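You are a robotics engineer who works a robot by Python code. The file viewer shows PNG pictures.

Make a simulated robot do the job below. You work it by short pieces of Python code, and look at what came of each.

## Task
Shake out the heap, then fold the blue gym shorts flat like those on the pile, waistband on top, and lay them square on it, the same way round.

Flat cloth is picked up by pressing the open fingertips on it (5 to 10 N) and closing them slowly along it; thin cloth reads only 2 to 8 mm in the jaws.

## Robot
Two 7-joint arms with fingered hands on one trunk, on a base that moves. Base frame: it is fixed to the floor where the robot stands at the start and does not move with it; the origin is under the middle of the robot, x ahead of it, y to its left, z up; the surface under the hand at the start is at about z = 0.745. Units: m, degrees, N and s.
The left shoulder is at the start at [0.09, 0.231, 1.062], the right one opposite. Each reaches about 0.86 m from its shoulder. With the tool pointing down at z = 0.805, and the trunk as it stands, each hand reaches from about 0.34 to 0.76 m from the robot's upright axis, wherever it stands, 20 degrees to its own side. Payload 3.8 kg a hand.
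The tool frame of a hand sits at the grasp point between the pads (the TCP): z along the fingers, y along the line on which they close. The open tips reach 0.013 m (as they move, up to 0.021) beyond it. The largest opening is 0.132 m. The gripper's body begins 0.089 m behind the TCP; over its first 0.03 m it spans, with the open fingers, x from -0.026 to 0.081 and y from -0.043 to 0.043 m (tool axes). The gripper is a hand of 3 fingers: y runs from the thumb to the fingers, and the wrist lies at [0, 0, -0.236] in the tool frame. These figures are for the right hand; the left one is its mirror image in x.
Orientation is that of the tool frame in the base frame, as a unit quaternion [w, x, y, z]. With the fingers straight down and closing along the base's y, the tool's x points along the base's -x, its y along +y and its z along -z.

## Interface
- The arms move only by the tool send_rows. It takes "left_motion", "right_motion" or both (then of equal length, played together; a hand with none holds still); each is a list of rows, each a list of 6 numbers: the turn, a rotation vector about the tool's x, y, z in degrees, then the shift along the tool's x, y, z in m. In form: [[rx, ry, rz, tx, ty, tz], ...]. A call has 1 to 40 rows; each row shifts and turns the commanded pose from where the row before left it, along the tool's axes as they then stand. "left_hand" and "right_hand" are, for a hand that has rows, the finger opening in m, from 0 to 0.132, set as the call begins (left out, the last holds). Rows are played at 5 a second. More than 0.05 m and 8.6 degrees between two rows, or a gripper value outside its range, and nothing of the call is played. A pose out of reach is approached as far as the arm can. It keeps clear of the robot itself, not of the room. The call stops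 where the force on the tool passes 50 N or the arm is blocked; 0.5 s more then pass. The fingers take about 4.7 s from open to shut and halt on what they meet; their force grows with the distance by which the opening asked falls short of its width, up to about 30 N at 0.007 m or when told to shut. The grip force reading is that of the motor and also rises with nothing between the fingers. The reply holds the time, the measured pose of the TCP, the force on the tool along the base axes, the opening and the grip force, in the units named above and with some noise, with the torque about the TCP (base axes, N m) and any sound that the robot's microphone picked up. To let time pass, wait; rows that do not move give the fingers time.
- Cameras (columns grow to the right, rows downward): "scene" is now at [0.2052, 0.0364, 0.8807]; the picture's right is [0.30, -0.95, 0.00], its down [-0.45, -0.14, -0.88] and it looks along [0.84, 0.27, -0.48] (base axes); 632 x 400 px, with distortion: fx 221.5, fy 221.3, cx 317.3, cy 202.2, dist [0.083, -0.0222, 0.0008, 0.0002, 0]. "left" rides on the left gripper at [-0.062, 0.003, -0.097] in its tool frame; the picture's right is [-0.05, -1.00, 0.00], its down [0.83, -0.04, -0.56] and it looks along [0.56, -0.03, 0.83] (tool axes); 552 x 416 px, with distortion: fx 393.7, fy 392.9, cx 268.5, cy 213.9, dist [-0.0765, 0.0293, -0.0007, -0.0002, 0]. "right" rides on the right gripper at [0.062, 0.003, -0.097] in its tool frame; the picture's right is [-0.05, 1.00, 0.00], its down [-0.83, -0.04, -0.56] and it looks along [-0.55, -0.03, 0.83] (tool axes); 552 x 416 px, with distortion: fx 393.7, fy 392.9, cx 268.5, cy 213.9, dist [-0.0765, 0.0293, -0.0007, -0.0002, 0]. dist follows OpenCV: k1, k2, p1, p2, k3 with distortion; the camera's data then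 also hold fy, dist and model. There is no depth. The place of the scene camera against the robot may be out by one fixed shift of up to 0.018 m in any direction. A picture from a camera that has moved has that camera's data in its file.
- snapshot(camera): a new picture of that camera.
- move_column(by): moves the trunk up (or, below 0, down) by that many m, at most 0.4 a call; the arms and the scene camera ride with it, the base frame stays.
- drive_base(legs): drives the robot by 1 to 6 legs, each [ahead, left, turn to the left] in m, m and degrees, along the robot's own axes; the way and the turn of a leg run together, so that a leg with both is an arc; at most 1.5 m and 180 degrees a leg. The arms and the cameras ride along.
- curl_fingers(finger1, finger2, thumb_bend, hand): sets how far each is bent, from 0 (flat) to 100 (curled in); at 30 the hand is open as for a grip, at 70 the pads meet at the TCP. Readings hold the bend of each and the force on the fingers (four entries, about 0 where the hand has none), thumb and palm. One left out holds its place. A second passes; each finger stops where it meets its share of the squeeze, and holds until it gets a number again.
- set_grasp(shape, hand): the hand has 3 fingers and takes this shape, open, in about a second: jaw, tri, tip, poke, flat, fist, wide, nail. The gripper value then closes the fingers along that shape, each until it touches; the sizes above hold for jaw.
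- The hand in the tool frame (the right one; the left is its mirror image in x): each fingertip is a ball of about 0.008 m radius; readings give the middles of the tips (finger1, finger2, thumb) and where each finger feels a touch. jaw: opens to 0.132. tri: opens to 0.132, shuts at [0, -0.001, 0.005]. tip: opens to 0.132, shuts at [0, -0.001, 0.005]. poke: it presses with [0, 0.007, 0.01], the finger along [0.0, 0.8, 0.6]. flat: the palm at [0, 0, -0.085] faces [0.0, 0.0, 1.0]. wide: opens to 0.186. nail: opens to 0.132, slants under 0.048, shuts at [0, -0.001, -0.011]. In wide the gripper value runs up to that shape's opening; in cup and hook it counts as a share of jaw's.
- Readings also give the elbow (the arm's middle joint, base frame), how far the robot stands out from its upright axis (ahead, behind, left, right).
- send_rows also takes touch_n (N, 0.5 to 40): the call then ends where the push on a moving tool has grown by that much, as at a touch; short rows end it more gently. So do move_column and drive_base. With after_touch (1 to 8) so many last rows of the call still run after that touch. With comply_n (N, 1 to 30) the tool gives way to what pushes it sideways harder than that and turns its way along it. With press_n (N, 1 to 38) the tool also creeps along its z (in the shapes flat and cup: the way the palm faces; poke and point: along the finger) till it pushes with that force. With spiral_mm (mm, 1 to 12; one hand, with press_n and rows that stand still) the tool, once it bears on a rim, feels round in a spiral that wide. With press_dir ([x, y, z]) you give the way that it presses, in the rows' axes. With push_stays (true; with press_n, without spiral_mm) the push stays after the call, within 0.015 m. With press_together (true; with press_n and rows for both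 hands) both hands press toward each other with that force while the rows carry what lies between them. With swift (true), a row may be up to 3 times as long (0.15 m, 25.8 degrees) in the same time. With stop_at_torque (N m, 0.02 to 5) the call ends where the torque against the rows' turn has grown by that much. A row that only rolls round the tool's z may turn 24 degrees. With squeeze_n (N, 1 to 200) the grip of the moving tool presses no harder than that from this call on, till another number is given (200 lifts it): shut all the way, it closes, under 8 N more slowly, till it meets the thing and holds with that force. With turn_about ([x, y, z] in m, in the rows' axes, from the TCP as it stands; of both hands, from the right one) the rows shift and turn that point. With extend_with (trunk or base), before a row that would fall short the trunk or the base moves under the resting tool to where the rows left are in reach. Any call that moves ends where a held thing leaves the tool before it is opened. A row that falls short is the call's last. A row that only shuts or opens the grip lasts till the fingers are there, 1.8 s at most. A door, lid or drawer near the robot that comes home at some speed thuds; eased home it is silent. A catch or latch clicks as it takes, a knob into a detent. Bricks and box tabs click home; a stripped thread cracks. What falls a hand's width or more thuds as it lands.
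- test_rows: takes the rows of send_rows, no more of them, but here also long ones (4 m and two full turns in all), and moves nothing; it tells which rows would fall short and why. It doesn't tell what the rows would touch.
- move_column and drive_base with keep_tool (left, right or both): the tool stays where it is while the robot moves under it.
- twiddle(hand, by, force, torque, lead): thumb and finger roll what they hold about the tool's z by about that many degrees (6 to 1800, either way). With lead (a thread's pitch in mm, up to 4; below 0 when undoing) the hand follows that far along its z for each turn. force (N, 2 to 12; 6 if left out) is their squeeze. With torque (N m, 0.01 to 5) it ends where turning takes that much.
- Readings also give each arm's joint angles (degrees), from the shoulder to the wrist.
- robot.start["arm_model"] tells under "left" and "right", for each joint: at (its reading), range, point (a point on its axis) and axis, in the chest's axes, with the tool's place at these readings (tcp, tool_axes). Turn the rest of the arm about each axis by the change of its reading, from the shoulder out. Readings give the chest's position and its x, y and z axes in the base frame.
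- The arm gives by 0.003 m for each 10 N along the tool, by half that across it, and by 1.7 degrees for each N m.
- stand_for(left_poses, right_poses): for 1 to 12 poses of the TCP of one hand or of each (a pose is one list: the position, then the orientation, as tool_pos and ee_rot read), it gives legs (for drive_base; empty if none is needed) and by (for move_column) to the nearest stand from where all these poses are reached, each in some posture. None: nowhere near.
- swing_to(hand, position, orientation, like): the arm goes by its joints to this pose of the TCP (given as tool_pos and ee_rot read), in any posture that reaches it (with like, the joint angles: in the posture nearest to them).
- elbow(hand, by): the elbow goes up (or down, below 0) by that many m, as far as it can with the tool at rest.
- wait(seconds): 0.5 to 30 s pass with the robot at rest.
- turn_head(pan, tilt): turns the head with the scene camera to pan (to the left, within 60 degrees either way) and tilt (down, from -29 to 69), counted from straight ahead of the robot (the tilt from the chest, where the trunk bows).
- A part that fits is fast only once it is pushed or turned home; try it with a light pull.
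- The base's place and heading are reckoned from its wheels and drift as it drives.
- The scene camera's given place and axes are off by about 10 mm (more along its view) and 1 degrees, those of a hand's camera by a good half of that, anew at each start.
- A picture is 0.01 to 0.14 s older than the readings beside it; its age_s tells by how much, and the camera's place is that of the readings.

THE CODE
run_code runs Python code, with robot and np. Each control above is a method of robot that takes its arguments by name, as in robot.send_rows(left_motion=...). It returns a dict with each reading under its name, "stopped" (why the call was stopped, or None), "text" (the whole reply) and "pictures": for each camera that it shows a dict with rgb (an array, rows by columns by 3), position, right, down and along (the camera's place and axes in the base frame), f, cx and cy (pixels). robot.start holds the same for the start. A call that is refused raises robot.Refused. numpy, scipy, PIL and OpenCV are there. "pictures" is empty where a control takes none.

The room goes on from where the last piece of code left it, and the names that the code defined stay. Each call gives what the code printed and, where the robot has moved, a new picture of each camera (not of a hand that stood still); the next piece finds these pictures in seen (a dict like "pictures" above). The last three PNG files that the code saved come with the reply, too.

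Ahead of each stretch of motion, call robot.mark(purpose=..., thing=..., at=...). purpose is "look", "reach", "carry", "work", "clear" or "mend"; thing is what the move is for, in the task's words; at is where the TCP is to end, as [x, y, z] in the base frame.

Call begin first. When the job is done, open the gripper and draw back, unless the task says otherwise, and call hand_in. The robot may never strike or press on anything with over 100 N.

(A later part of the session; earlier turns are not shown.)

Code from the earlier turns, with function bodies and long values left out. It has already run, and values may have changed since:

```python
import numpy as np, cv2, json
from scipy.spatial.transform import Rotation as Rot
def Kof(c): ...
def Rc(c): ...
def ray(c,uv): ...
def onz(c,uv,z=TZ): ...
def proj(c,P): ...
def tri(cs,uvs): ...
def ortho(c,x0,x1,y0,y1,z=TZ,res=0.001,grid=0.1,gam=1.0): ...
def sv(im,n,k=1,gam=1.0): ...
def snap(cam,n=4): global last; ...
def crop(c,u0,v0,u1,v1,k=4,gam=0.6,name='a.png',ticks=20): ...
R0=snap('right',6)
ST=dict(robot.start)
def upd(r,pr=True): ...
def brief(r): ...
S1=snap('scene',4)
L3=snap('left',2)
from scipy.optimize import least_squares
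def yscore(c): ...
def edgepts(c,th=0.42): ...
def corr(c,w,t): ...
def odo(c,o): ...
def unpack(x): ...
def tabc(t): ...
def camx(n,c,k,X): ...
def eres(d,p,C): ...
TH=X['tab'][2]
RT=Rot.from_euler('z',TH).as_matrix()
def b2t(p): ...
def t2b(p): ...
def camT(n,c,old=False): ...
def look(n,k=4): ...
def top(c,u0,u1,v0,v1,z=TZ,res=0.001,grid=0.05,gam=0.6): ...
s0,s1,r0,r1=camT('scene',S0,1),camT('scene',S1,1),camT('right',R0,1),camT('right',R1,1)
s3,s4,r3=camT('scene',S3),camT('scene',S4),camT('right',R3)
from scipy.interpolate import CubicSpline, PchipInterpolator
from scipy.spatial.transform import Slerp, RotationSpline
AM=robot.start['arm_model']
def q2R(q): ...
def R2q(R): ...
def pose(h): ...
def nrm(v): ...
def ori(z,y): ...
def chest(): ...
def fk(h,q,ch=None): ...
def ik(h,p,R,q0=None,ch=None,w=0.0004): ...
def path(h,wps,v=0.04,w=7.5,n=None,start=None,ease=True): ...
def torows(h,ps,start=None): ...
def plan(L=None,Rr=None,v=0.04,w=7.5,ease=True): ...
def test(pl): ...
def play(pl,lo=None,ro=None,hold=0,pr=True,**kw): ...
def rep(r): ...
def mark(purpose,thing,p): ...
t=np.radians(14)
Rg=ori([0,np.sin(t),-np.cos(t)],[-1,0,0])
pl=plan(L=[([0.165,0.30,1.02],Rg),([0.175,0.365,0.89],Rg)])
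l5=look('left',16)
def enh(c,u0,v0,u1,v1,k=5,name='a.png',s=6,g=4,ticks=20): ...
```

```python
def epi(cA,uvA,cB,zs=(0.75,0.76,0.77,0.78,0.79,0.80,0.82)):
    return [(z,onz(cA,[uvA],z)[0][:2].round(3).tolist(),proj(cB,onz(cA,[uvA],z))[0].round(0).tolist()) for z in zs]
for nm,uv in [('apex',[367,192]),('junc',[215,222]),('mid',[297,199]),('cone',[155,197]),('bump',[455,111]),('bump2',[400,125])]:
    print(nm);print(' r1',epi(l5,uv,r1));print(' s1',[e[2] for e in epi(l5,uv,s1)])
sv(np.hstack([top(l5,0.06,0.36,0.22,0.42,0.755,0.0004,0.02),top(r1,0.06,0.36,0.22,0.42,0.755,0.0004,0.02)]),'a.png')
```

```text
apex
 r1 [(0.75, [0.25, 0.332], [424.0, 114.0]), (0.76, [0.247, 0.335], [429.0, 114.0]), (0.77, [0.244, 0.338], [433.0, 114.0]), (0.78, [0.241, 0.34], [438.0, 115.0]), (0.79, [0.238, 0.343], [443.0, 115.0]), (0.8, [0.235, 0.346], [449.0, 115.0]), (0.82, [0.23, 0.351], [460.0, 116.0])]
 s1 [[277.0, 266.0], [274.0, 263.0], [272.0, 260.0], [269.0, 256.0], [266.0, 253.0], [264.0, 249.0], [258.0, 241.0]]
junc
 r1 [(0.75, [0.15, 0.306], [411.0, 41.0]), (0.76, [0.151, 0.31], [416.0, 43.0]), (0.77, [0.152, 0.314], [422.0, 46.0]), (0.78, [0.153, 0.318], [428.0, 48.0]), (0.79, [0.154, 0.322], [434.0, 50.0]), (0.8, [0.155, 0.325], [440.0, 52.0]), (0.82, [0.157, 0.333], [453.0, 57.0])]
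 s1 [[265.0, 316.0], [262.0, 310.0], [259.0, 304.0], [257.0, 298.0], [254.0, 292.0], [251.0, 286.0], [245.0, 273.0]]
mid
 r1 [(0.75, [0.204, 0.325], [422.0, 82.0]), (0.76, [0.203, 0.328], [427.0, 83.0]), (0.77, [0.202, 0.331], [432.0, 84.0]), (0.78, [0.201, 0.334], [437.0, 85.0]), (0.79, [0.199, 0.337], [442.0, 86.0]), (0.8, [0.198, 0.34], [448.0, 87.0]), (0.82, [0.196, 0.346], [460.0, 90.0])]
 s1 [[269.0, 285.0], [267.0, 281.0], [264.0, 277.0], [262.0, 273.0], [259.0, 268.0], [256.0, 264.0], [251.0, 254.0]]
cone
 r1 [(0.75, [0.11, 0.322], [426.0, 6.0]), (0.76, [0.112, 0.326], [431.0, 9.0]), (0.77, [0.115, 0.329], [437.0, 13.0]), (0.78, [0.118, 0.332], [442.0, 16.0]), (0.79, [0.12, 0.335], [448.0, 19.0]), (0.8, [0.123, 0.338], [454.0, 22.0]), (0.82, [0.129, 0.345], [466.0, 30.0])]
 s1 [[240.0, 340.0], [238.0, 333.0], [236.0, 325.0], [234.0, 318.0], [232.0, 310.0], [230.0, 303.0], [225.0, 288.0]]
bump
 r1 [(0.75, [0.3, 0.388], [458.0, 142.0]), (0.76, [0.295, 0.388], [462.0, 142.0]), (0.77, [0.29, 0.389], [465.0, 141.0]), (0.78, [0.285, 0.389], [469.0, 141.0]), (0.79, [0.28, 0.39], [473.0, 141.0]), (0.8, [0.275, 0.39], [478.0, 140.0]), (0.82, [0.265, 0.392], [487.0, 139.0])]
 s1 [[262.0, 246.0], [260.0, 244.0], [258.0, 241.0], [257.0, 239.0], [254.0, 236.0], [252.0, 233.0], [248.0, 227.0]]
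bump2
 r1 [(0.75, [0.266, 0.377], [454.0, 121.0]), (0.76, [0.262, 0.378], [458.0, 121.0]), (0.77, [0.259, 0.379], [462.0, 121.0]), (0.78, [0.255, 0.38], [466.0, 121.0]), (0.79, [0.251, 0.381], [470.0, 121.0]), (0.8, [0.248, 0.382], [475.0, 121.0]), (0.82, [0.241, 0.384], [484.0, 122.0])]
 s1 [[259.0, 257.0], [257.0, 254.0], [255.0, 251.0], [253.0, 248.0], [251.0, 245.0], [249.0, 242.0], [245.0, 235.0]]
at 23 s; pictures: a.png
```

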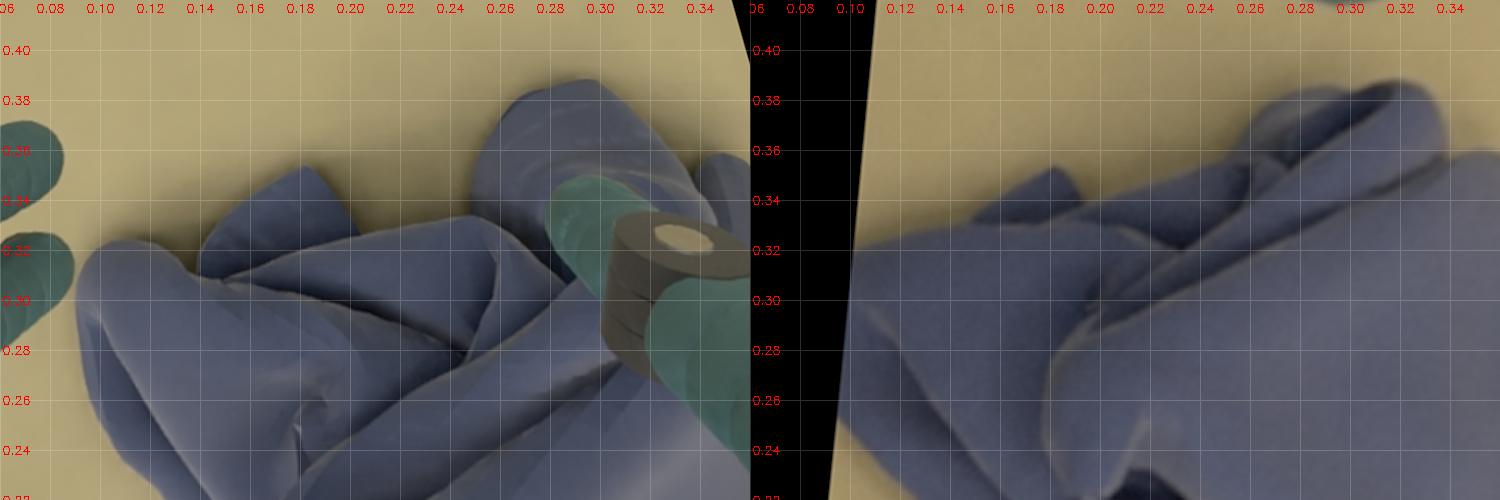

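```python
s5=look('scene',8)
print('loop',tri([s1,r1,r3,s3],[[276,218],[457,148],[398,220],[234,179]]))
print('loop2',tri([s1,r1,r3,s3,s5],[[276,218],[457,148],[398,220],[234,179],[302,222]]))
print('tips in scene',proj(s5,[pose('left')[0]+pose('left')[1]@np.array(t) for t in ST['left_fingertips']]))
print('tips in left',proj(l5,[pose('left')[0]+pose('left')[1]@np.array(t) for t in ST['left_fingertips']]),ST['left_fingertips'])
crop(s5,200,110,320,240,8,0.6,'a.png',10)
def chest_at(u,v,drop):
    # interpolate between the two trunk heights seen
    f=drop/0.135;pit=np.radians(7.8+f*21.8);x=-0.017+f*0.062;z=1.1815-f*0.139
    Rz=Rot.from_euler('z',90.6,degrees=True).as_matrix()
    return np.array([u,v,0])+Rz@[x,0,z],Rz@Rot.from_euler('y',pit).as_matrix()
for (u,v,d) in[(0.27,-0.25,0),(0.27,-0.25,0.06),(0.27,-0.23,0),(0.3,-0.25,0.1)]:
    ch=chest_at(u,v,d)
    for h,p,y in[('left',[0.176,0.337,0.755],[-1,-0.15,0]),('right',[0.293,0.37,0.755],[-1,0,0]),('right',[0.293,0.37,0.755],[1,0,0])]:
        print(u,v,d,h,y,*ik(h,np.array(p),ori([0,0,-1],y),ch=ch))
```

```text
loop (array([0.2846, 0.3486, 0.8264]), [0.0101, 0.0133, 0.0065, 0.0012])
loop2 (array([0.2842, 0.3483, 0.8256]), [0.0107, 0.0128, 0.0068, 0.0003, 0.0033])
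tips in scene [[242.9211 184.9434]
 [237.3837 190.1157]
 [281.5049 190.8326]]
tips in left [[ 71.6428 151.0698]
 [ 86.3216 220.6709]
 [423.978  206.5004]] [[-0.0124, 0.0524, 0.0069], [0.0117, 0.0526, 0.0061], [0.0, -0.0539, 0.0044]]
0.27 -0.25 0 left [-1, -0.15, 0] [ 79.1153  12.9878 -73.7475  27.6553 -99.0167  72.7097 -52.1129] 9.790924316759326e-06 0.0032467596267694875
0.27 -0.25 0 right [-1, 0, 0] [ 83.1647   1.4879 -77.2514  11.044   86.0373 -66.377  -63.8341] 0.017595941920281546 5.445770704675557
0.27 -0.25 0 right [1, 0, 0] [ 106.192    11.5828 -143.2479   69.621    89.6653  -17.8756 -171.    ] 0.038764783618114244 25.813415638964184
0.27 -0.25 0.06 left [-1, -0.15, 0] [ 91.0519  31.049  -76.2494  58.7083 -96.9575  78.146  -35.1467] 1.2295618200893379e-06 0.0006225783931629587
0.27 -0.25 0.06 right [-1, 0, 0] [ 96.6393  12.5184 -77.4663  27.5399  87.0008 -77.5024 -54.6029] 2.237671496013755e-05 0.007199048449765536
0.27 -0.25 0.06 right [1, 0, 0] [ 123.3319   20.9829 -138.1046   81.7106   89.7399  -24.8034 -171.    ] 0.033206870910071226 23.848133006159305
0.27 -0.23 0 left [-1, -0.15, 0] [ 77.6207  19.9295 -76.7807  43.4128 -99.1231  72.6059 -42.9083] 2.1362956984128617e-06 0.0
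0.27 -0.23 0 right [-1, 0, 0] [ 83.2683   1.0198 -79.2496  11.3016  88.0612 -68.5105 -63.1489] 0.0093397732104482 2.939492858287573
0.27 -0.23 0 right [1, 0, 0] [ 106.9179   12.3617 -141.9148   72.5149   89.6848  -19.3202 -171.    ] 0.035041404285163495 23.890502807076263
0.3 -0.25 0.1 left [-1, -0.15, 0] [ 99.4712  43.0328 -76.9943  72.6648 -93.9151  80.5282 -30.6588] 2.0317835345004067e-06 0.0007368833241770746
0.3 -0.25 0.1 right [-1, 0, 0] [106.406   18.7056 -78.8776  41.3705  88.4918 -80.9228 -44.2094] 8.17876620124908e-06 0.0028016948727699552
0.3 -0.25 0.1 right [1, 0, 0] [ 131.2144   26.0839 -128.4718   85.3767   89.7903  -36.0557 -171.    ] 0.03275486829533823 23.296761018254163
at 23 s; pictures: a.png
```

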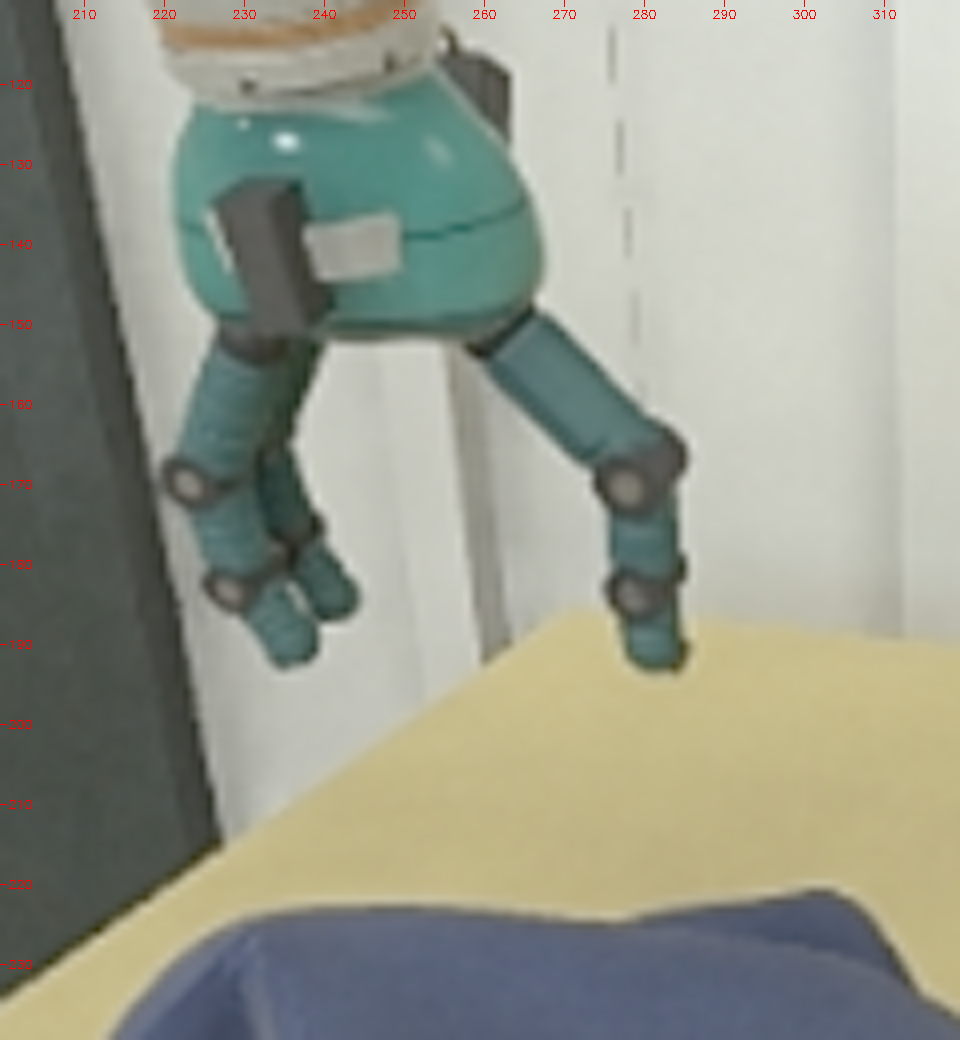

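```python
l3=camT('left',L3)
print('torso front',[onz(l3,[[440,245]],z)[0] for z in(0.7,0.8,0.9)],'knee',onz(l3,[[365,128]],0.4),'foot',onz(l3,[[330,92],[320,140]],0.0))
def base(): 
    b=ST['robot x, y, heading'];return b2t([b[0],b[1],0])[:2],b[2]-np.degrees(TH)
def leg_to(u,v):
    p,hd=base();d=np.array([u,v])-p;a=np.radians(hd)
    return [float(d@[np.cos(a),np.sin(a)]),float(d@[-np.sin(a),np.cos(a)]),0.0]
print(base(),leg_to(0.28,-0.25))
mark('reach','waistband corners of the blue gym shorts',[0.175,0.365,0.89])
r=upd(robot.drive_base(legs=[leg_to(0.28,-0.25)],keep_tool='left'),False);rep(r)
r=upd(robot.move_column(by=-0.07,keep_tool='left'),False);rep(r)
print(base(),chest())
```

```text
torso front [array([ 0.4776, -0.2892,  0.7   ]), array([ 0.4166, -0.2139,  0.8   ]), array([ 0.3556, -0.1386,  0.9   ])] knee [[ 0.3737 -0.1802  0.4   ]] foot [[ 0.3491 -0.2138  0.    ]
 [ 0.3383 -0.3832  0.    ]]
(array([ 0.4689, -0.2896]), np.float64(90.70999134748064)) [0.04193022379459208, 0.18838235710793702, 0.0]
t 27.8 stopped None []
  left [0.17   0.365  0.8899] z [-0.    0.24 -0.97] y [-1. -0.  0.] F [-0.2 -0.1  0.1] open 0.0888 gf 0.1 J [84.4, 33.2, -71.2, 66.1, -107.6, 76.1, -39.5]
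  right [0.2811 0.1264 1.1889] z [ 0.01  0.   -1.  ] y [-1.   -0.   -0.01] F [ 0.1 -0.2 -0.3] open 0.1318 gf 0.0 J [110.4, 37.1, -53.7, 93.3, 109.3, -112.0, -2.7]
t 29.6 stopped None []
  left [0.1704 0.3656 0.8914] z [ 0.    0.24 -0.97] y [-1. -0. -0.] F [-0.1  0.2 -0.1] open 0.0888 gf 0.1 J [100.5, 45.3, -64.3, 84.1, -106.4, 87.8, -31.0]
  right [0.2811 0.1263 1.1197] z [ 0.    0.01 -1.  ] y [-1. -0. -0.] F [ 0.1  0.2 -0.3] open 0.1318 gf 0.0 J [123.5, 39.8, -48.6, 101.8, 112.4, -115.1, 8.5]
(array([ 0.2773, -0.2451]), np.float64(90.80999134748063)) (array([ 0.2741, -0.2168,  1.1094]), array([[-0.0129, -0.9999, -0.0054],
       [ 0.9221, -0.014 ,  0.3865],
       [-0.3866,  0.    ,  0.9223]]))
at 30 s; pictures: scene, right, left
```

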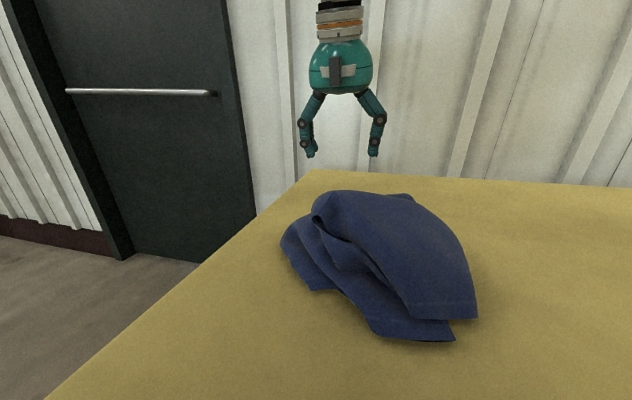

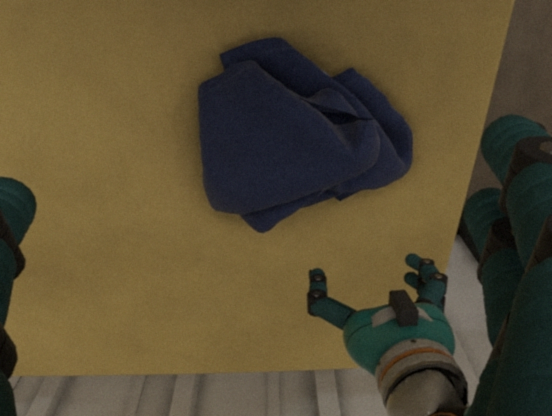

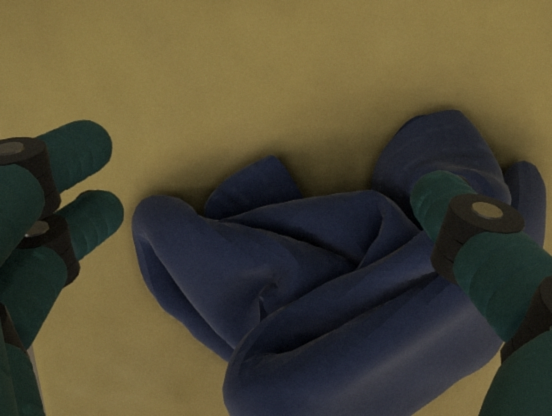

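```python
l6=look('left',6)
print(onz(l6,[[273,155]],0.755),onz(l6,[[206,210],[303,198],[457,111]],0.752))
RgL=ori([0,0,-1],[-1,-0.15,0])
pl=plan(L=[([0.176,0.358,0.815],RgL),([0.174,0.339,0.772],RgL)],v=0.03)
test(pl)
mark('reach','left waistband corner of the blue gym shorts',[0.174,0.339,0.76])
r=play(pl,lo=0.052,hold=1)
l7=look('left',4);crop(l7,0,0,552,416,2,0.55,'a.png')
print(ST['left_fingertips'],ST['left_finger forces'])
```

```text
[[0.1814 0.3554 0.755 ]] [[0.1389 0.3157 0.752 ]
 [0.203  0.3271 0.752 ]
 [0.2961 0.3892 0.752 ]]
every row is in reach
left fingertips at the last pose, as now bent (base frame): [[0.384, 0.213, 0.764], [0.388, 0.189, 0.764], [0.491, 0.222, 0.766]]
t 31.3 stopped None ["left joints allow a turn about the tool's z of: [140.0, -210.0]"]
  left [0.1733 0.3387 0.7704] z [-0. -0. -1.] y [-0.99 -0.15  0.  ] F [-0.2  0.2 -0.1] open 0.0514 gf 0.1 J [92.7, 36.8, -67.5, 69.9, -102.8, 85.6, -30.3]
  right [0.2809 0.1266 1.1189] z [ 0.  0. -1.] y [-1. -0. -0.] F [ 0.   0.1 -0.3] open 0.1318 gf 0.0 J [123.4, 39.8, -48.6, 101.8, 112.4, -115.1, 8.4]
[[-0.0129, 0.0341, 0.0042], [0.0116, 0.0342, 0.0051], [-0.0005, -0.0339, 0.0036]] [0.0, 0.0, 0.0, 0.0, 0.0, 0.0]
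at 31 s; pictures: scene, left, a.png
```

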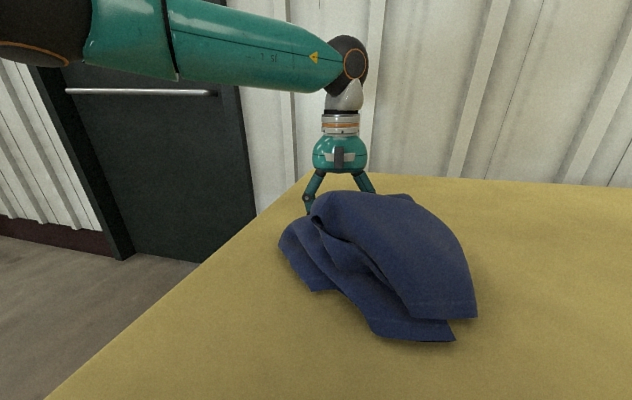

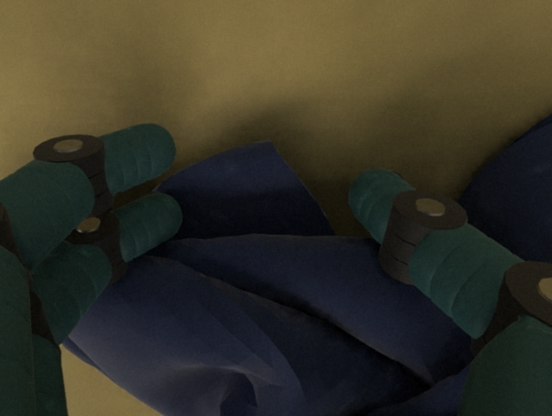

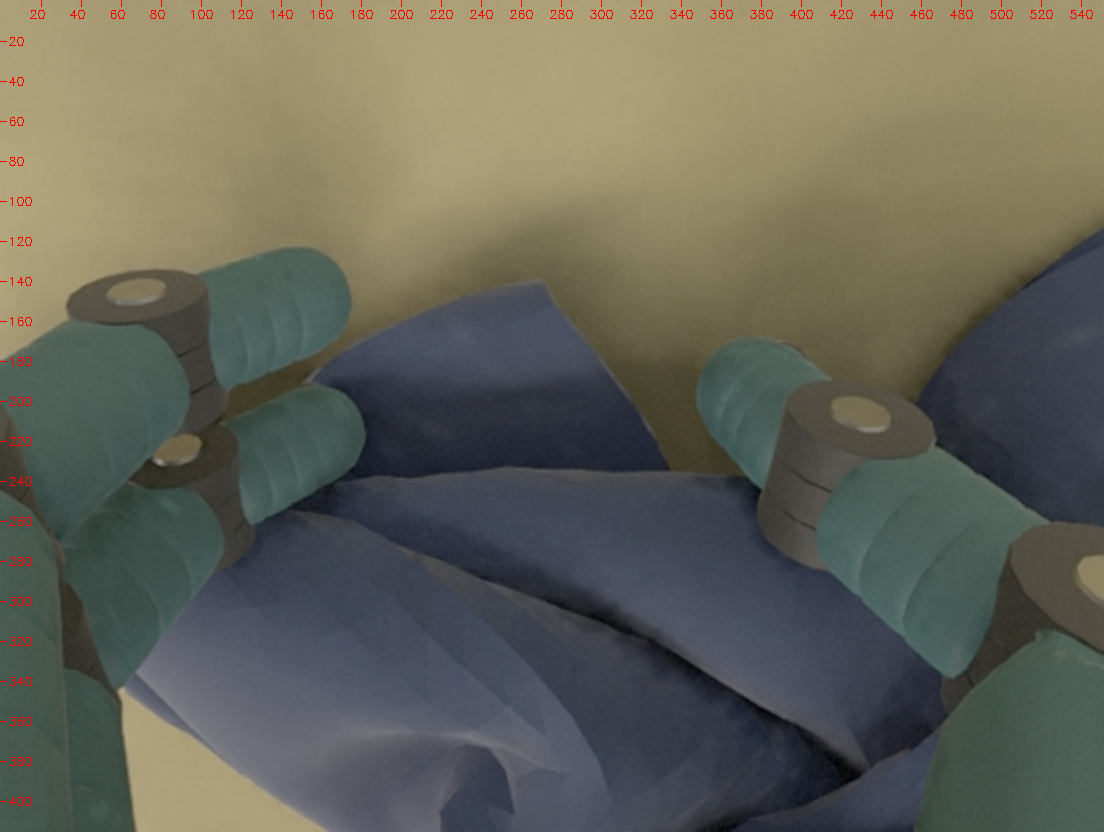

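```python
Z6=[0.]*6
def pinch(hs,f=6,nz=6,**kw):
    a={h+'_motion':[Z6]*nz for h in hs}
    r=upd(robot.send_rows(**a,press_n=f),False);rep(r)
    a={h+'_motion':[Z6]*4 for h in hs};a.update({h+'_hand':0.0 for h in hs})
    r=upd(robot.send_rows(**a,press_n=f,**kw),False);rep(r)
    for h in hs:print(h,ST[h+'_fingertips'],ST[h+'_finger forces'])
r=play({'left':[(np.array([0.174,0.335,0.763]),RgL)]},pr=False)
pinch(['left'])
l7=look('left',4);crop(l7,0,0,552,416,2,0.55,'a.png')
```

```text
t 33.4 stopped None ['left_mean force: [0.04, 0.47, 4.18]', 'right_mean force: [0.06, 0.06, -0.31]', "left joints allow a turn about the tool's z of: [140.0, -230.0]"]
  left [0.1744 0.3348 0.7617] z [ 0. -0. -1.] y [-0.99 -0.15 -0.  ] F [0.4 0.5 6.3] open 0.0514 gf 0.1 J [91.8, 36.8, -67.7, 70.5, -103.2, 84.7, -29.9]
  right [0.2811 0.1263 1.1186] z [ 0.  0. -1.] y [-1. -0. -0.] F [ 0.1 -0.  -0.3] open 0.1318 gf 0.1 J [123.3, 39.8, -48.6, 101.8, 112.4, -115.0, 8.4]
t 37.4 stopped None ['left_mean force: [-1.11, 0.1, 4.63]', 'right_mean force: [0.05, 0.04, -0.3]', "left joints allow a turn about the tool's z of: [140.0, -230.0]"]
  left [0.174  0.3351 0.7599] z [ 0.01  0.   -1.  ] y [-0.99 -0.15 -0.01] F [-1.6 -0.1  6.4] open 0.0 gf 29.7 J [91.6, 36.8, -67.7, 70.3, -103.2, 84.4, -30.1]
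  right [0.2808 0.1262 1.1188] z [ 0.  0. -1.] y [-1. -0. -0.] F [ 0.   0.  -0.3] open 0.1318 gf 0.1 J [123.4, 39.8, -48.6, 101.8, 112.4, -115.1, 8.4]
left [[-0.0116, 0.0036, 0.0052], [0.0122, 0.0078, 0.0025], [-0.0003, -0.0035, 0.0027]] [0.0, 0.0, 0.0, 0.0, 0.0, 0.0]
at 38 s; pictures: scene, left, a.png
```

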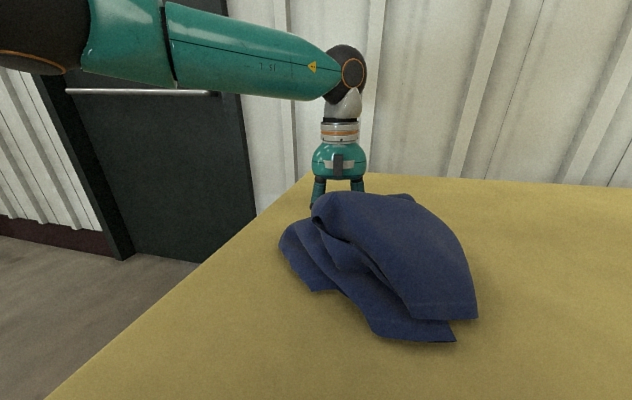

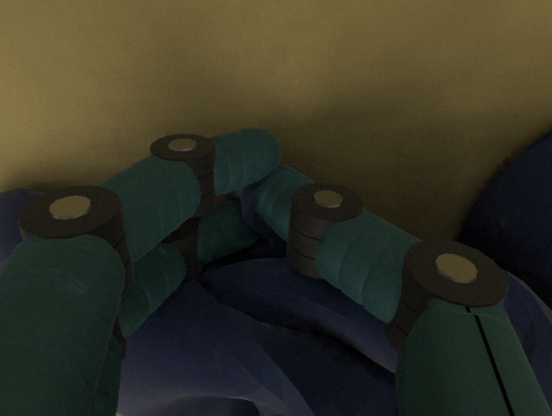

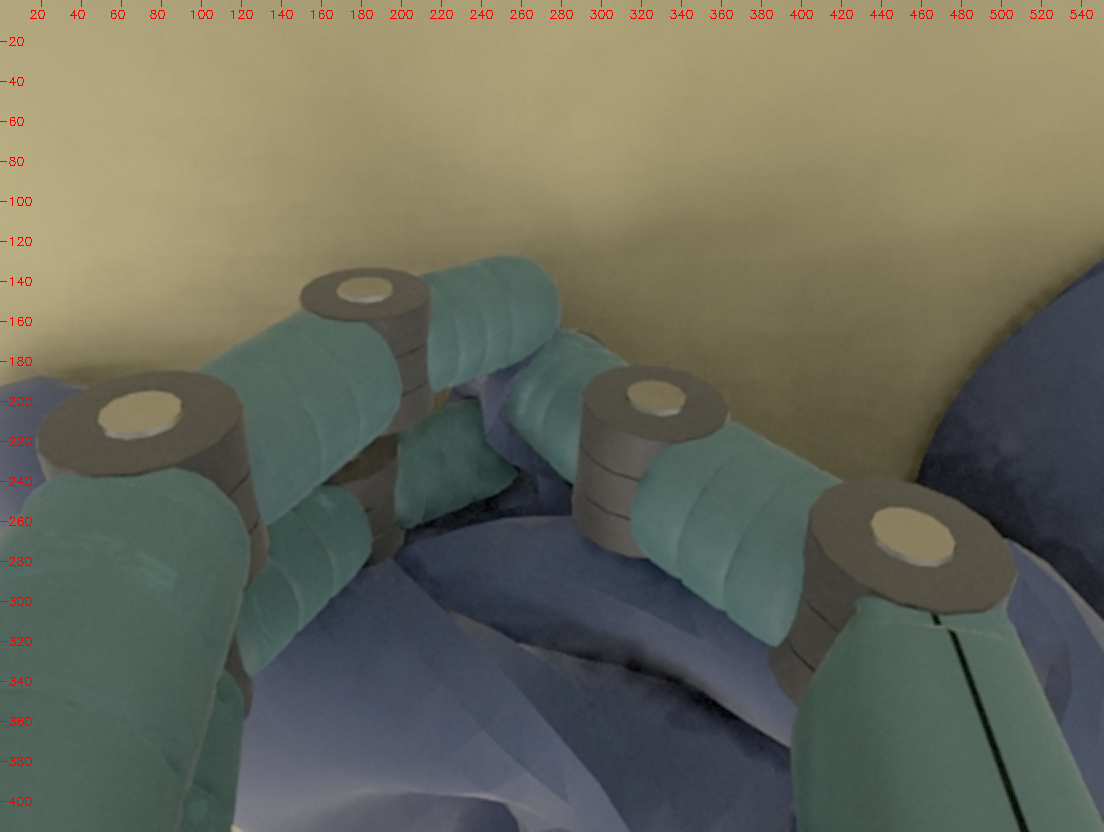

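```python
RgR=ori([0,0,-1],[-1,0,0])
pl=plan(L=[([0.165,0.347,0.775],RgL),([0.135,0.385,0.79],RgL)],Rr=[([0.31,0.28,1.0],RgR),([0.305,0.365,0.90],RgR)])
test(pl)
mark('reach','right waistband corner of the blue gym shorts',[0.305,0.365,0.90])
r=play(pl,ro=0.06,hold=1)
print(ST['left_fingertips'],ST['left_finger forces'])
l8=look('left',4);crop(l8,0,0,552,416,2,0.55,'a.png');r8=look('right',6);crop(r8,0,0,552,416,2,0.55,'b.png')
```

```text
every row is in reach
left fingertips at the last pose, as now bent (base frame): [[0.391, 0.267, 0.783], [0.392, 0.242, 0.785], [0.402, 0.257, 0.785]]
right fingertips at the last pose, as now bent (base frame): [[0.495, 0.229, 0.895], [0.494, 0.253, 0.895], [0.643, 0.249, 0.896]]
t 40.1 stopped None ["left joints allow a turn about the tool's z of: [130.0, -220.0]", "right joints allow a turn about the tool's z of: [210.0, -130.0]"]
  left [0.1355 0.3847 0.7881] z [-0.01  0.01 -1.  ] y [-0.99 -0.15  0.01] F [ 0.1 -0.3 -0.2] open 0.0 gf 30.4 J [95.8, 36.0, -66.6, 56.7, -100.9, 85.8, -42.1]
  right [0.3048 0.3651 0.8992] z [ 0.01 -0.   -1.  ] y [-1.   -0.01 -0.01] F [-0.2 -0.2 -0.3] open 0.0592 gf 0.0 J [112.6, 31.9, -76.3, 58.1, 93.5, -90.3, -39.2]
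[[-0.0116, 0.0036, 0.0052], [0.0112, 0.007, 0.003], [-0.0003, -0.0035, 0.0027]] [0.0, 0.0, 0.0, 0.0, 0.0, 0.0]
at 40 s; pictures: scene, right, left, a.png, b.png
```

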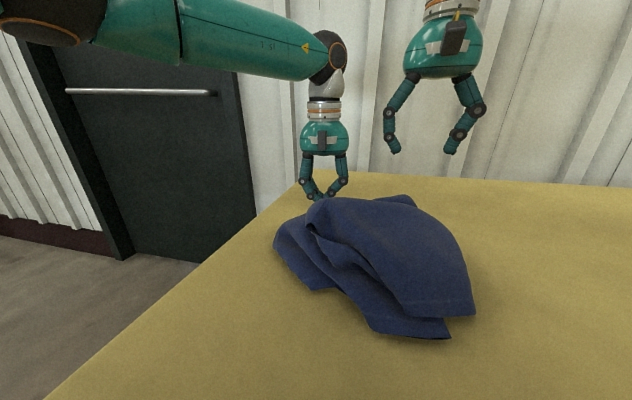

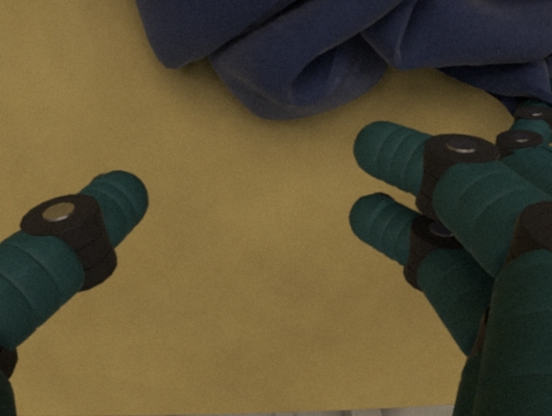

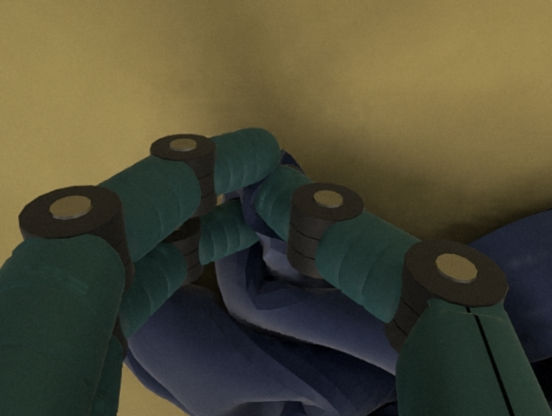

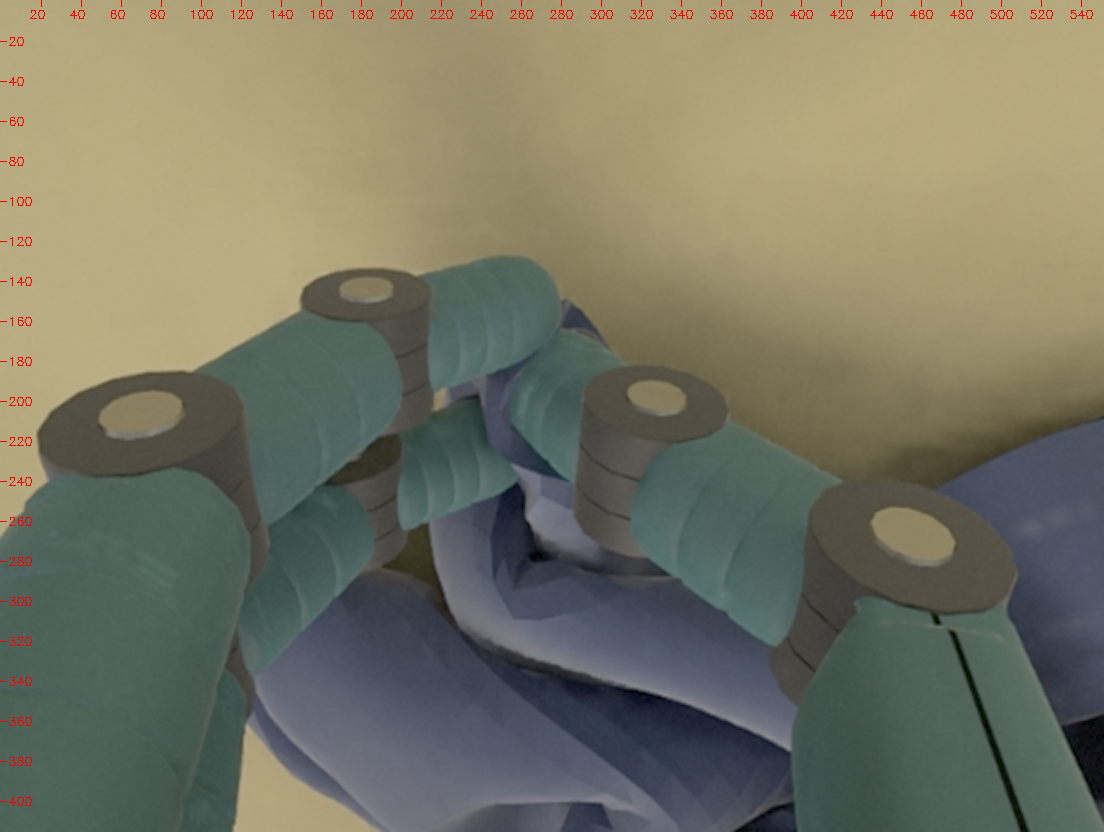

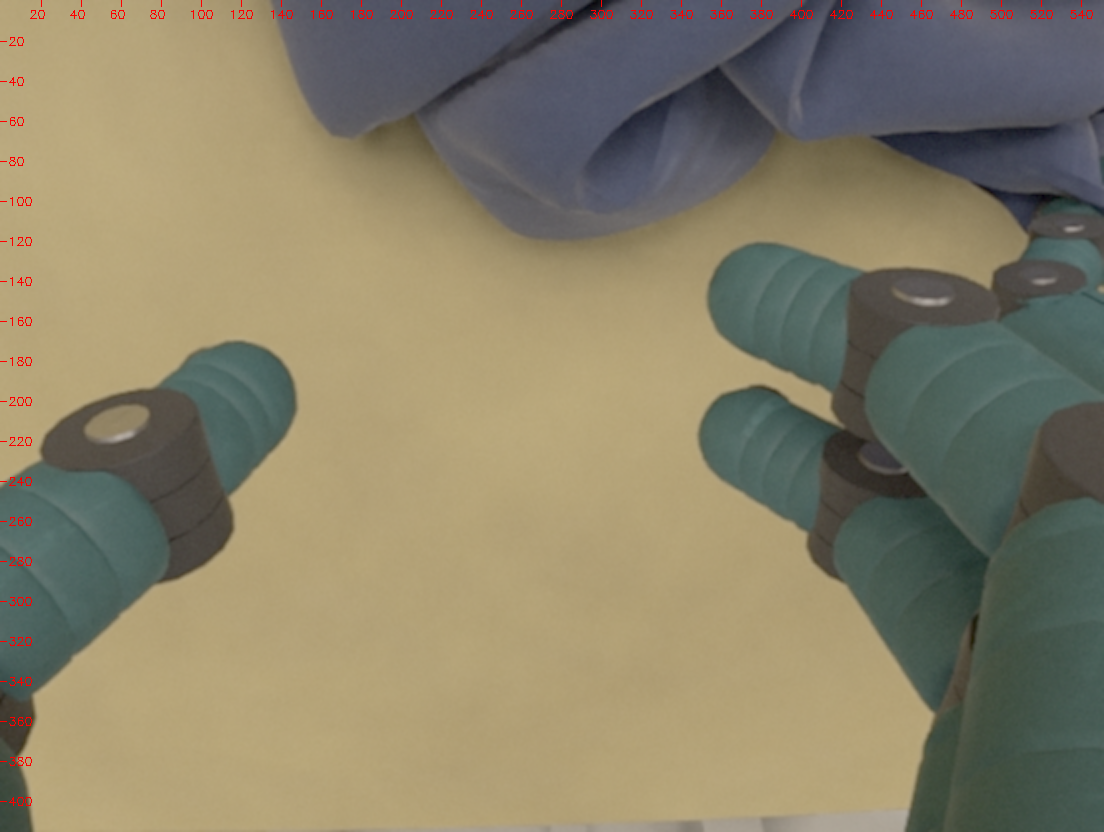

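```python
s8=look('scene',4)
print(onz(r8,[[262,118],[207,57],[388,65],[340,106]],0.753))
print(tri([r8,s8],[[298,105],[406,195]]))
sv(top(r8,0.15,0.38,0.28,0.44,0.753,0.0003,0.02),'a.png')
enh(r8,190,20,400,130,6,'b.png',g=3)
```

```text
[[0.3029 0.3875 0.753 ]
 [0.3336 0.3481 0.753 ]
 [0.2251 0.357  0.753 ]
 [0.253  0.3816 0.753 ]]
(array([0.2883, 0.357 , 0.8209]), [0.004, 0.004])
at 40 s; pictures: a.png, b.png
```

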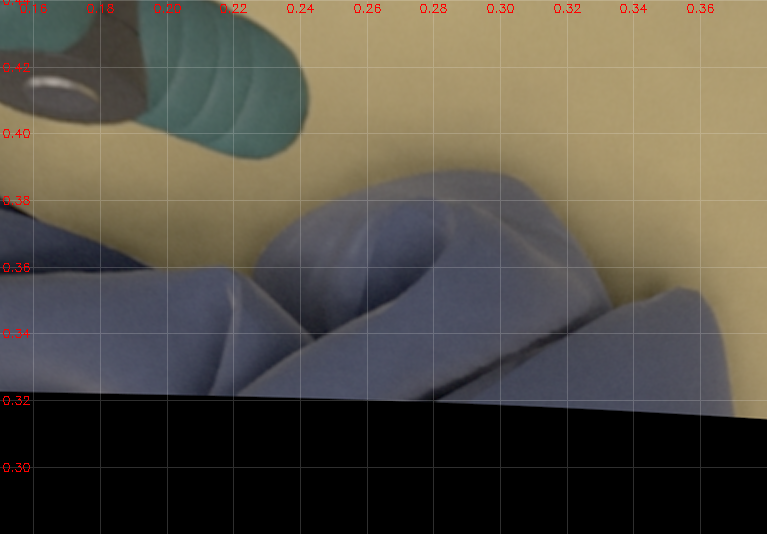

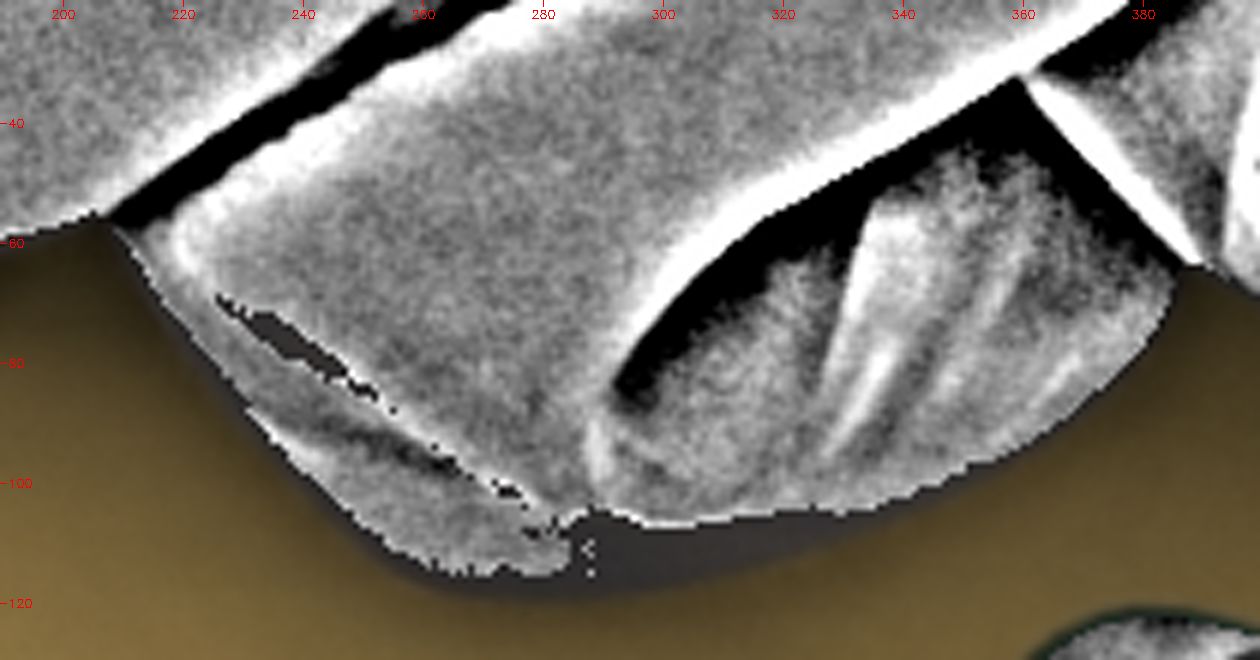

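```python
pl=plan(Rr=[([0.303,0.388,0.83],RgR),([0.301,0.374,0.772],RgR)],v=0.03)
mark('reach','right waistband corner of the blue gym shorts',[0.301,0.372,0.76])
r=play(pl,ro=0.052,hold=1)
r8=look('right',6);crop(r8,0,0,552,416,2,0.55,'b.png')
```

```text
t 42.0 stopped None ["right joints allow a turn about the tool's z of: [210.0, -120.0]"]
  left [0.1353 0.3847 0.7881] z [-0.01  0.01 -1.  ] y [-0.99 -0.15  0.01] F [ 0.3 -0.3  0.1] open 0.0 gf 30.0 J [95.7, 36.1, -66.6, 56.7, -101.0, 85.8, -42.0]
  right [0.3017 0.3746 0.7725] z [ 0.  0. -1.] y [-1. -0. -0.] F [0.  0.2 0. ] open 0.0513 gf 0.1 J [102.1, 24.5, -77.9, 48.7, 86.3, -80.1, -43.1]
at 42 s; pictures: scene, right, b.png
```

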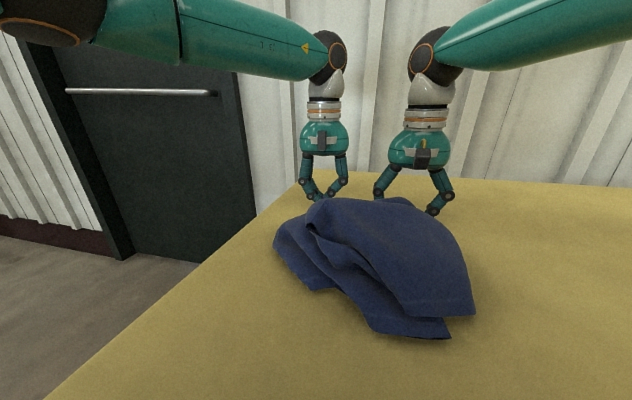

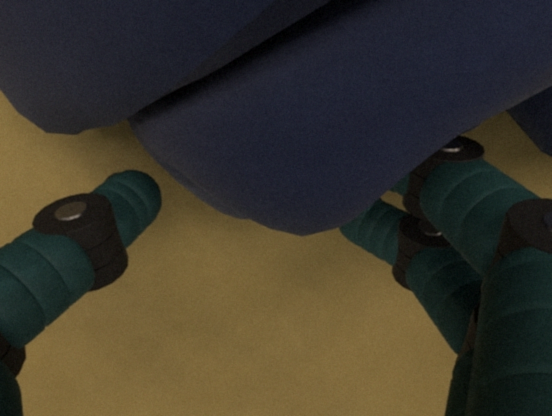

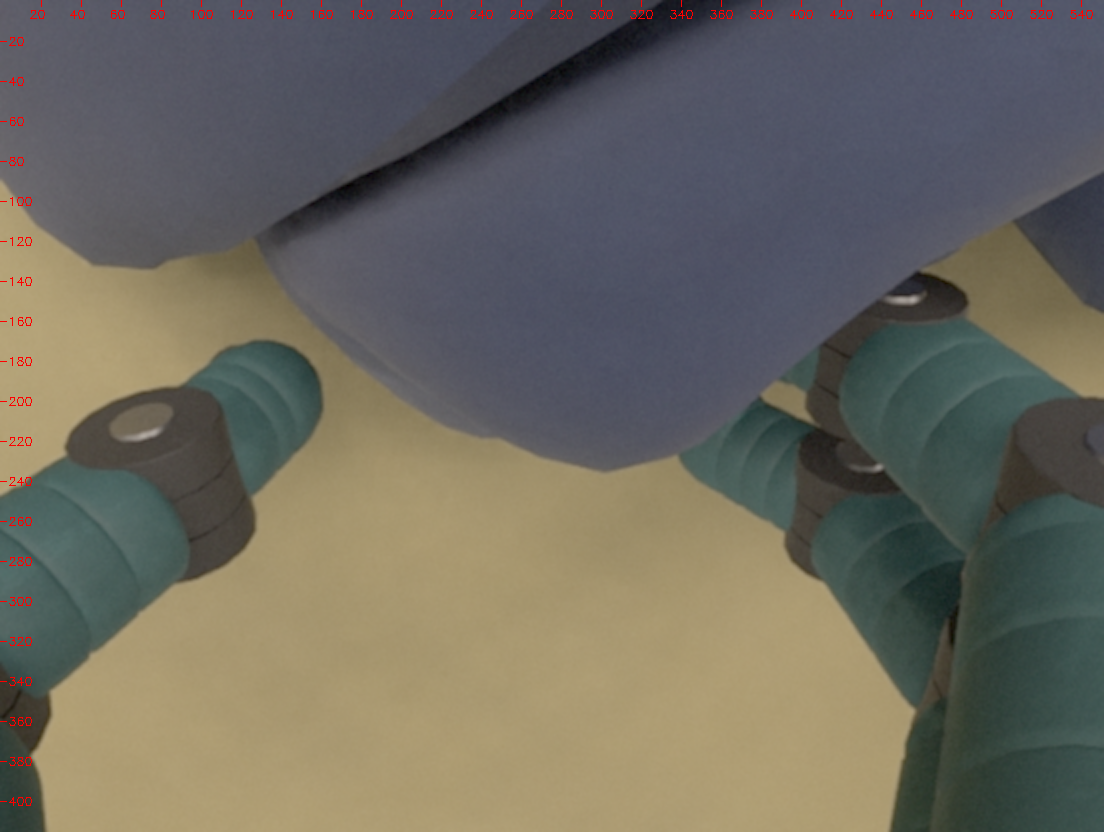

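```python
print(onz(r8,[[242,217],[190,188]],0.752))
r=play({'right':[(np.array([0.301,0.369,0.764]),RgR)]},pr=False)
pinch(['right'])
r8=look('right',6);crop(r8,0,0,552,416,2,0.55,'b.png')
```

```text
[[0.3052 0.3895 0.752 ]
 [0.3221 0.3764 0.752 ]]
t 44.4 stopped None ['left_mean force: [0.18, -0.14, 0.02]', 'right_mean force: [0.36, -0.06, 2.97]', "right joints allow a turn about the tool's z of: [210.0, -130.0]"]
  left [0.1356 0.3842 0.7877] z [-0.01  0.01 -1.  ] y [-0.99 -0.15  0.01] F [0.  0.  0.1] open 0.0 gf 30.0 J [95.7, 36.0, -66.7, 56.7, -101.0, 85.8, -42.0]
  right [0.3002 0.3689 0.7574] z [-0.01  0.   -1.  ] y [-1.   -0.    0.01] F [ 0.6 -0.7  5.4] open 0.0517 gf 0.0 J [100.4, 24.7, -77.7, 50.0, 85.7, -78.5, -42.5]
t 48.1 stopped None ['left_mean force: [0.17, -0.06, 0.05]', 'right_mean force: [-0.83, 0.29, 4.87]', "right joints allow a turn about the tool's z of: [210.0, -130.0]"]
  left [0.1354 0.3844 0.7881] z [-0.01  0.01 -1.  ] y [-0.99 -0.15  0.01] F [0.1 0.1 0. ] open 0.0 gf 30.1 J [95.7, 36.1, -66.6, 56.8, -101.0, 85.8, -42.0]
  right [0.2993 0.3688 0.7586] z [-0.01  0.   -1.  ] y [-1.   -0.    0.01] F [-0.8  0.9  5.3] open 0.0034 gf 30.1 J [100.5, 24.7, -77.8, 50.2, 85.5, -78.6, -42.2]
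right [[0.0123, 0.0111, 0.0033], [-0.0112, 0.0088, 0.0067], [-0.0008, -0.0084, 0.0032]] [0.0, 0.0, 0.1, 0.1, 0.1, 0.0]
at 48 s; pictures: scene, right, b.png
```

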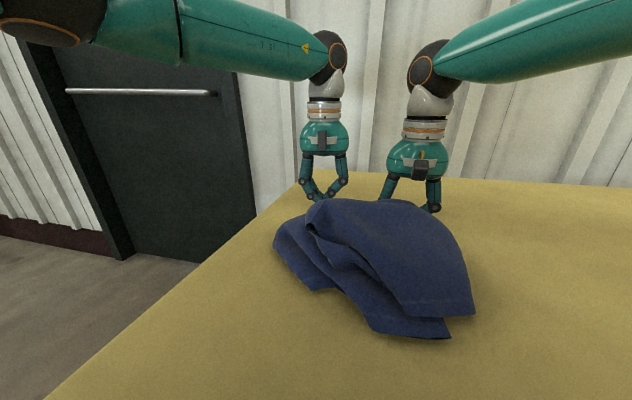

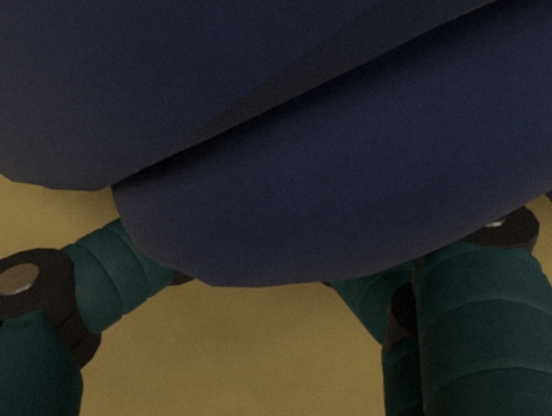

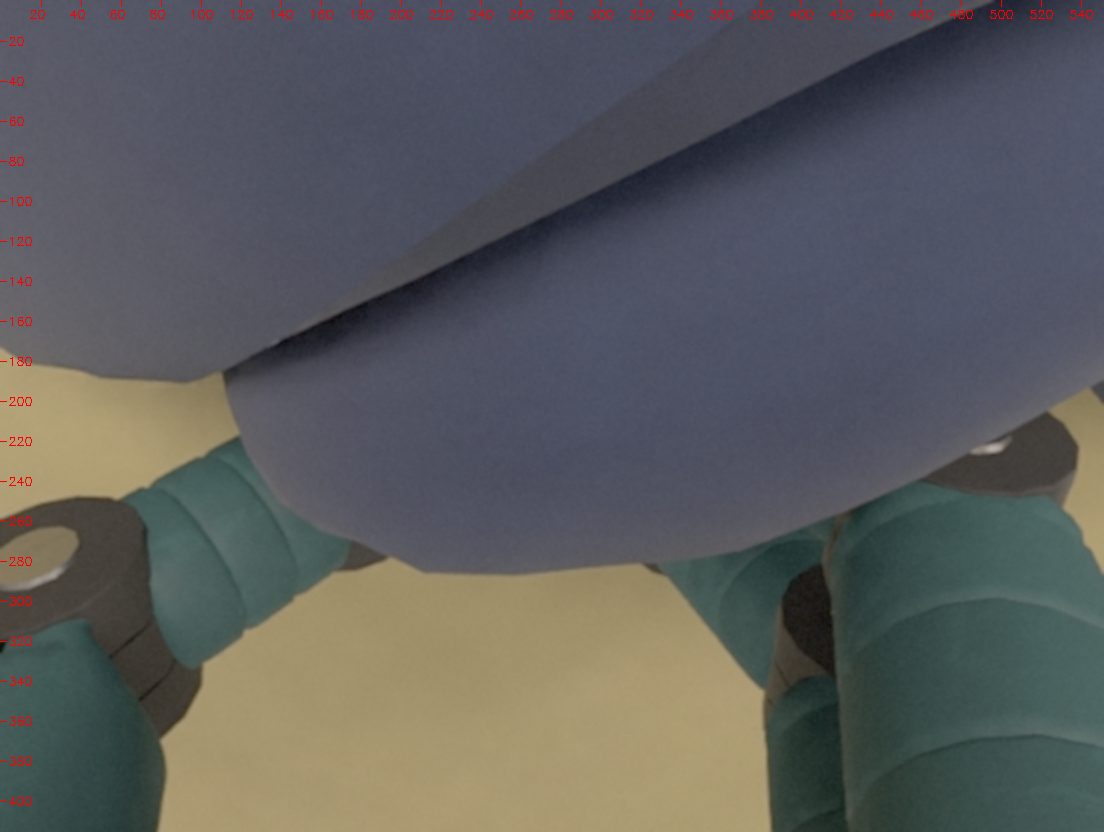

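```python
def fwd(t,yaw=0):
    t=np.radians(t);return Rot.from_euler('z',yaw,degrees=True).as_matrix()@ori([0,np.sin(t),-np.cos(t)],[-1,0,0])
pl=plan(L=[([0.14,0.385,0.85],fwd(5,5)),([0.17,0.34,1.08],fwd(40))],Rr=[([0.305,0.385,0.84],fwd(5)),([0.36,0.34,1.08],fwd(40))],v=0.035)
test(pl)
mark('work','shake out the heap',[0.36,0.34,1.08])
r=play(pl,hold=2)
s9=look('scene',4);crop(s9,150,0,550,400,2.6,0.6,'a.png')
```

```text
every row is in reach
left fingertips at the last pose, as now bent (base frame): [[0.429, 0.226, 1.084], [0.427, 0.206, 1.07], [0.438, 0.216, 1.078]]
right fingertips at the last pose, as now bent (base frame): [[0.614, 0.217, 1.066], [0.615, 0.237, 1.08], [0.632, 0.227, 1.075]]
t 51.2 stopped None ['left_mean force: [-0.01, -0.28, -0.56]', 'right_mean force: [-0.08, 0.06, -1.4]', "left joints allow a turn about the tool's z of: [160.0, -200.0]", "right joints allow a turn about the tool's z of: [200.0, -160.0]"]
  left [0.169  0.341  1.0801] z [ 0.    0.64 -0.77] y [-1.  0.  0.] F [-2.7 -1.3 -1.7] open 0.0 gf 29.8 J [112.9, 56.7, -59.0, 108.4, -113.9, 93.9, -17.2]
  right [0.3596 0.3412 1.0767] z [ 0.    0.64 -0.77] y [-1.    0.01  0.  ] F [-0.3  0.1 -1.5] open 0.0032 gf 29.9 J [121.7, 58.5, -71.1, 108.4, 70.6, -88.0, -11.5]
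at 52 s; pictures: scene, right, left, a.png
```

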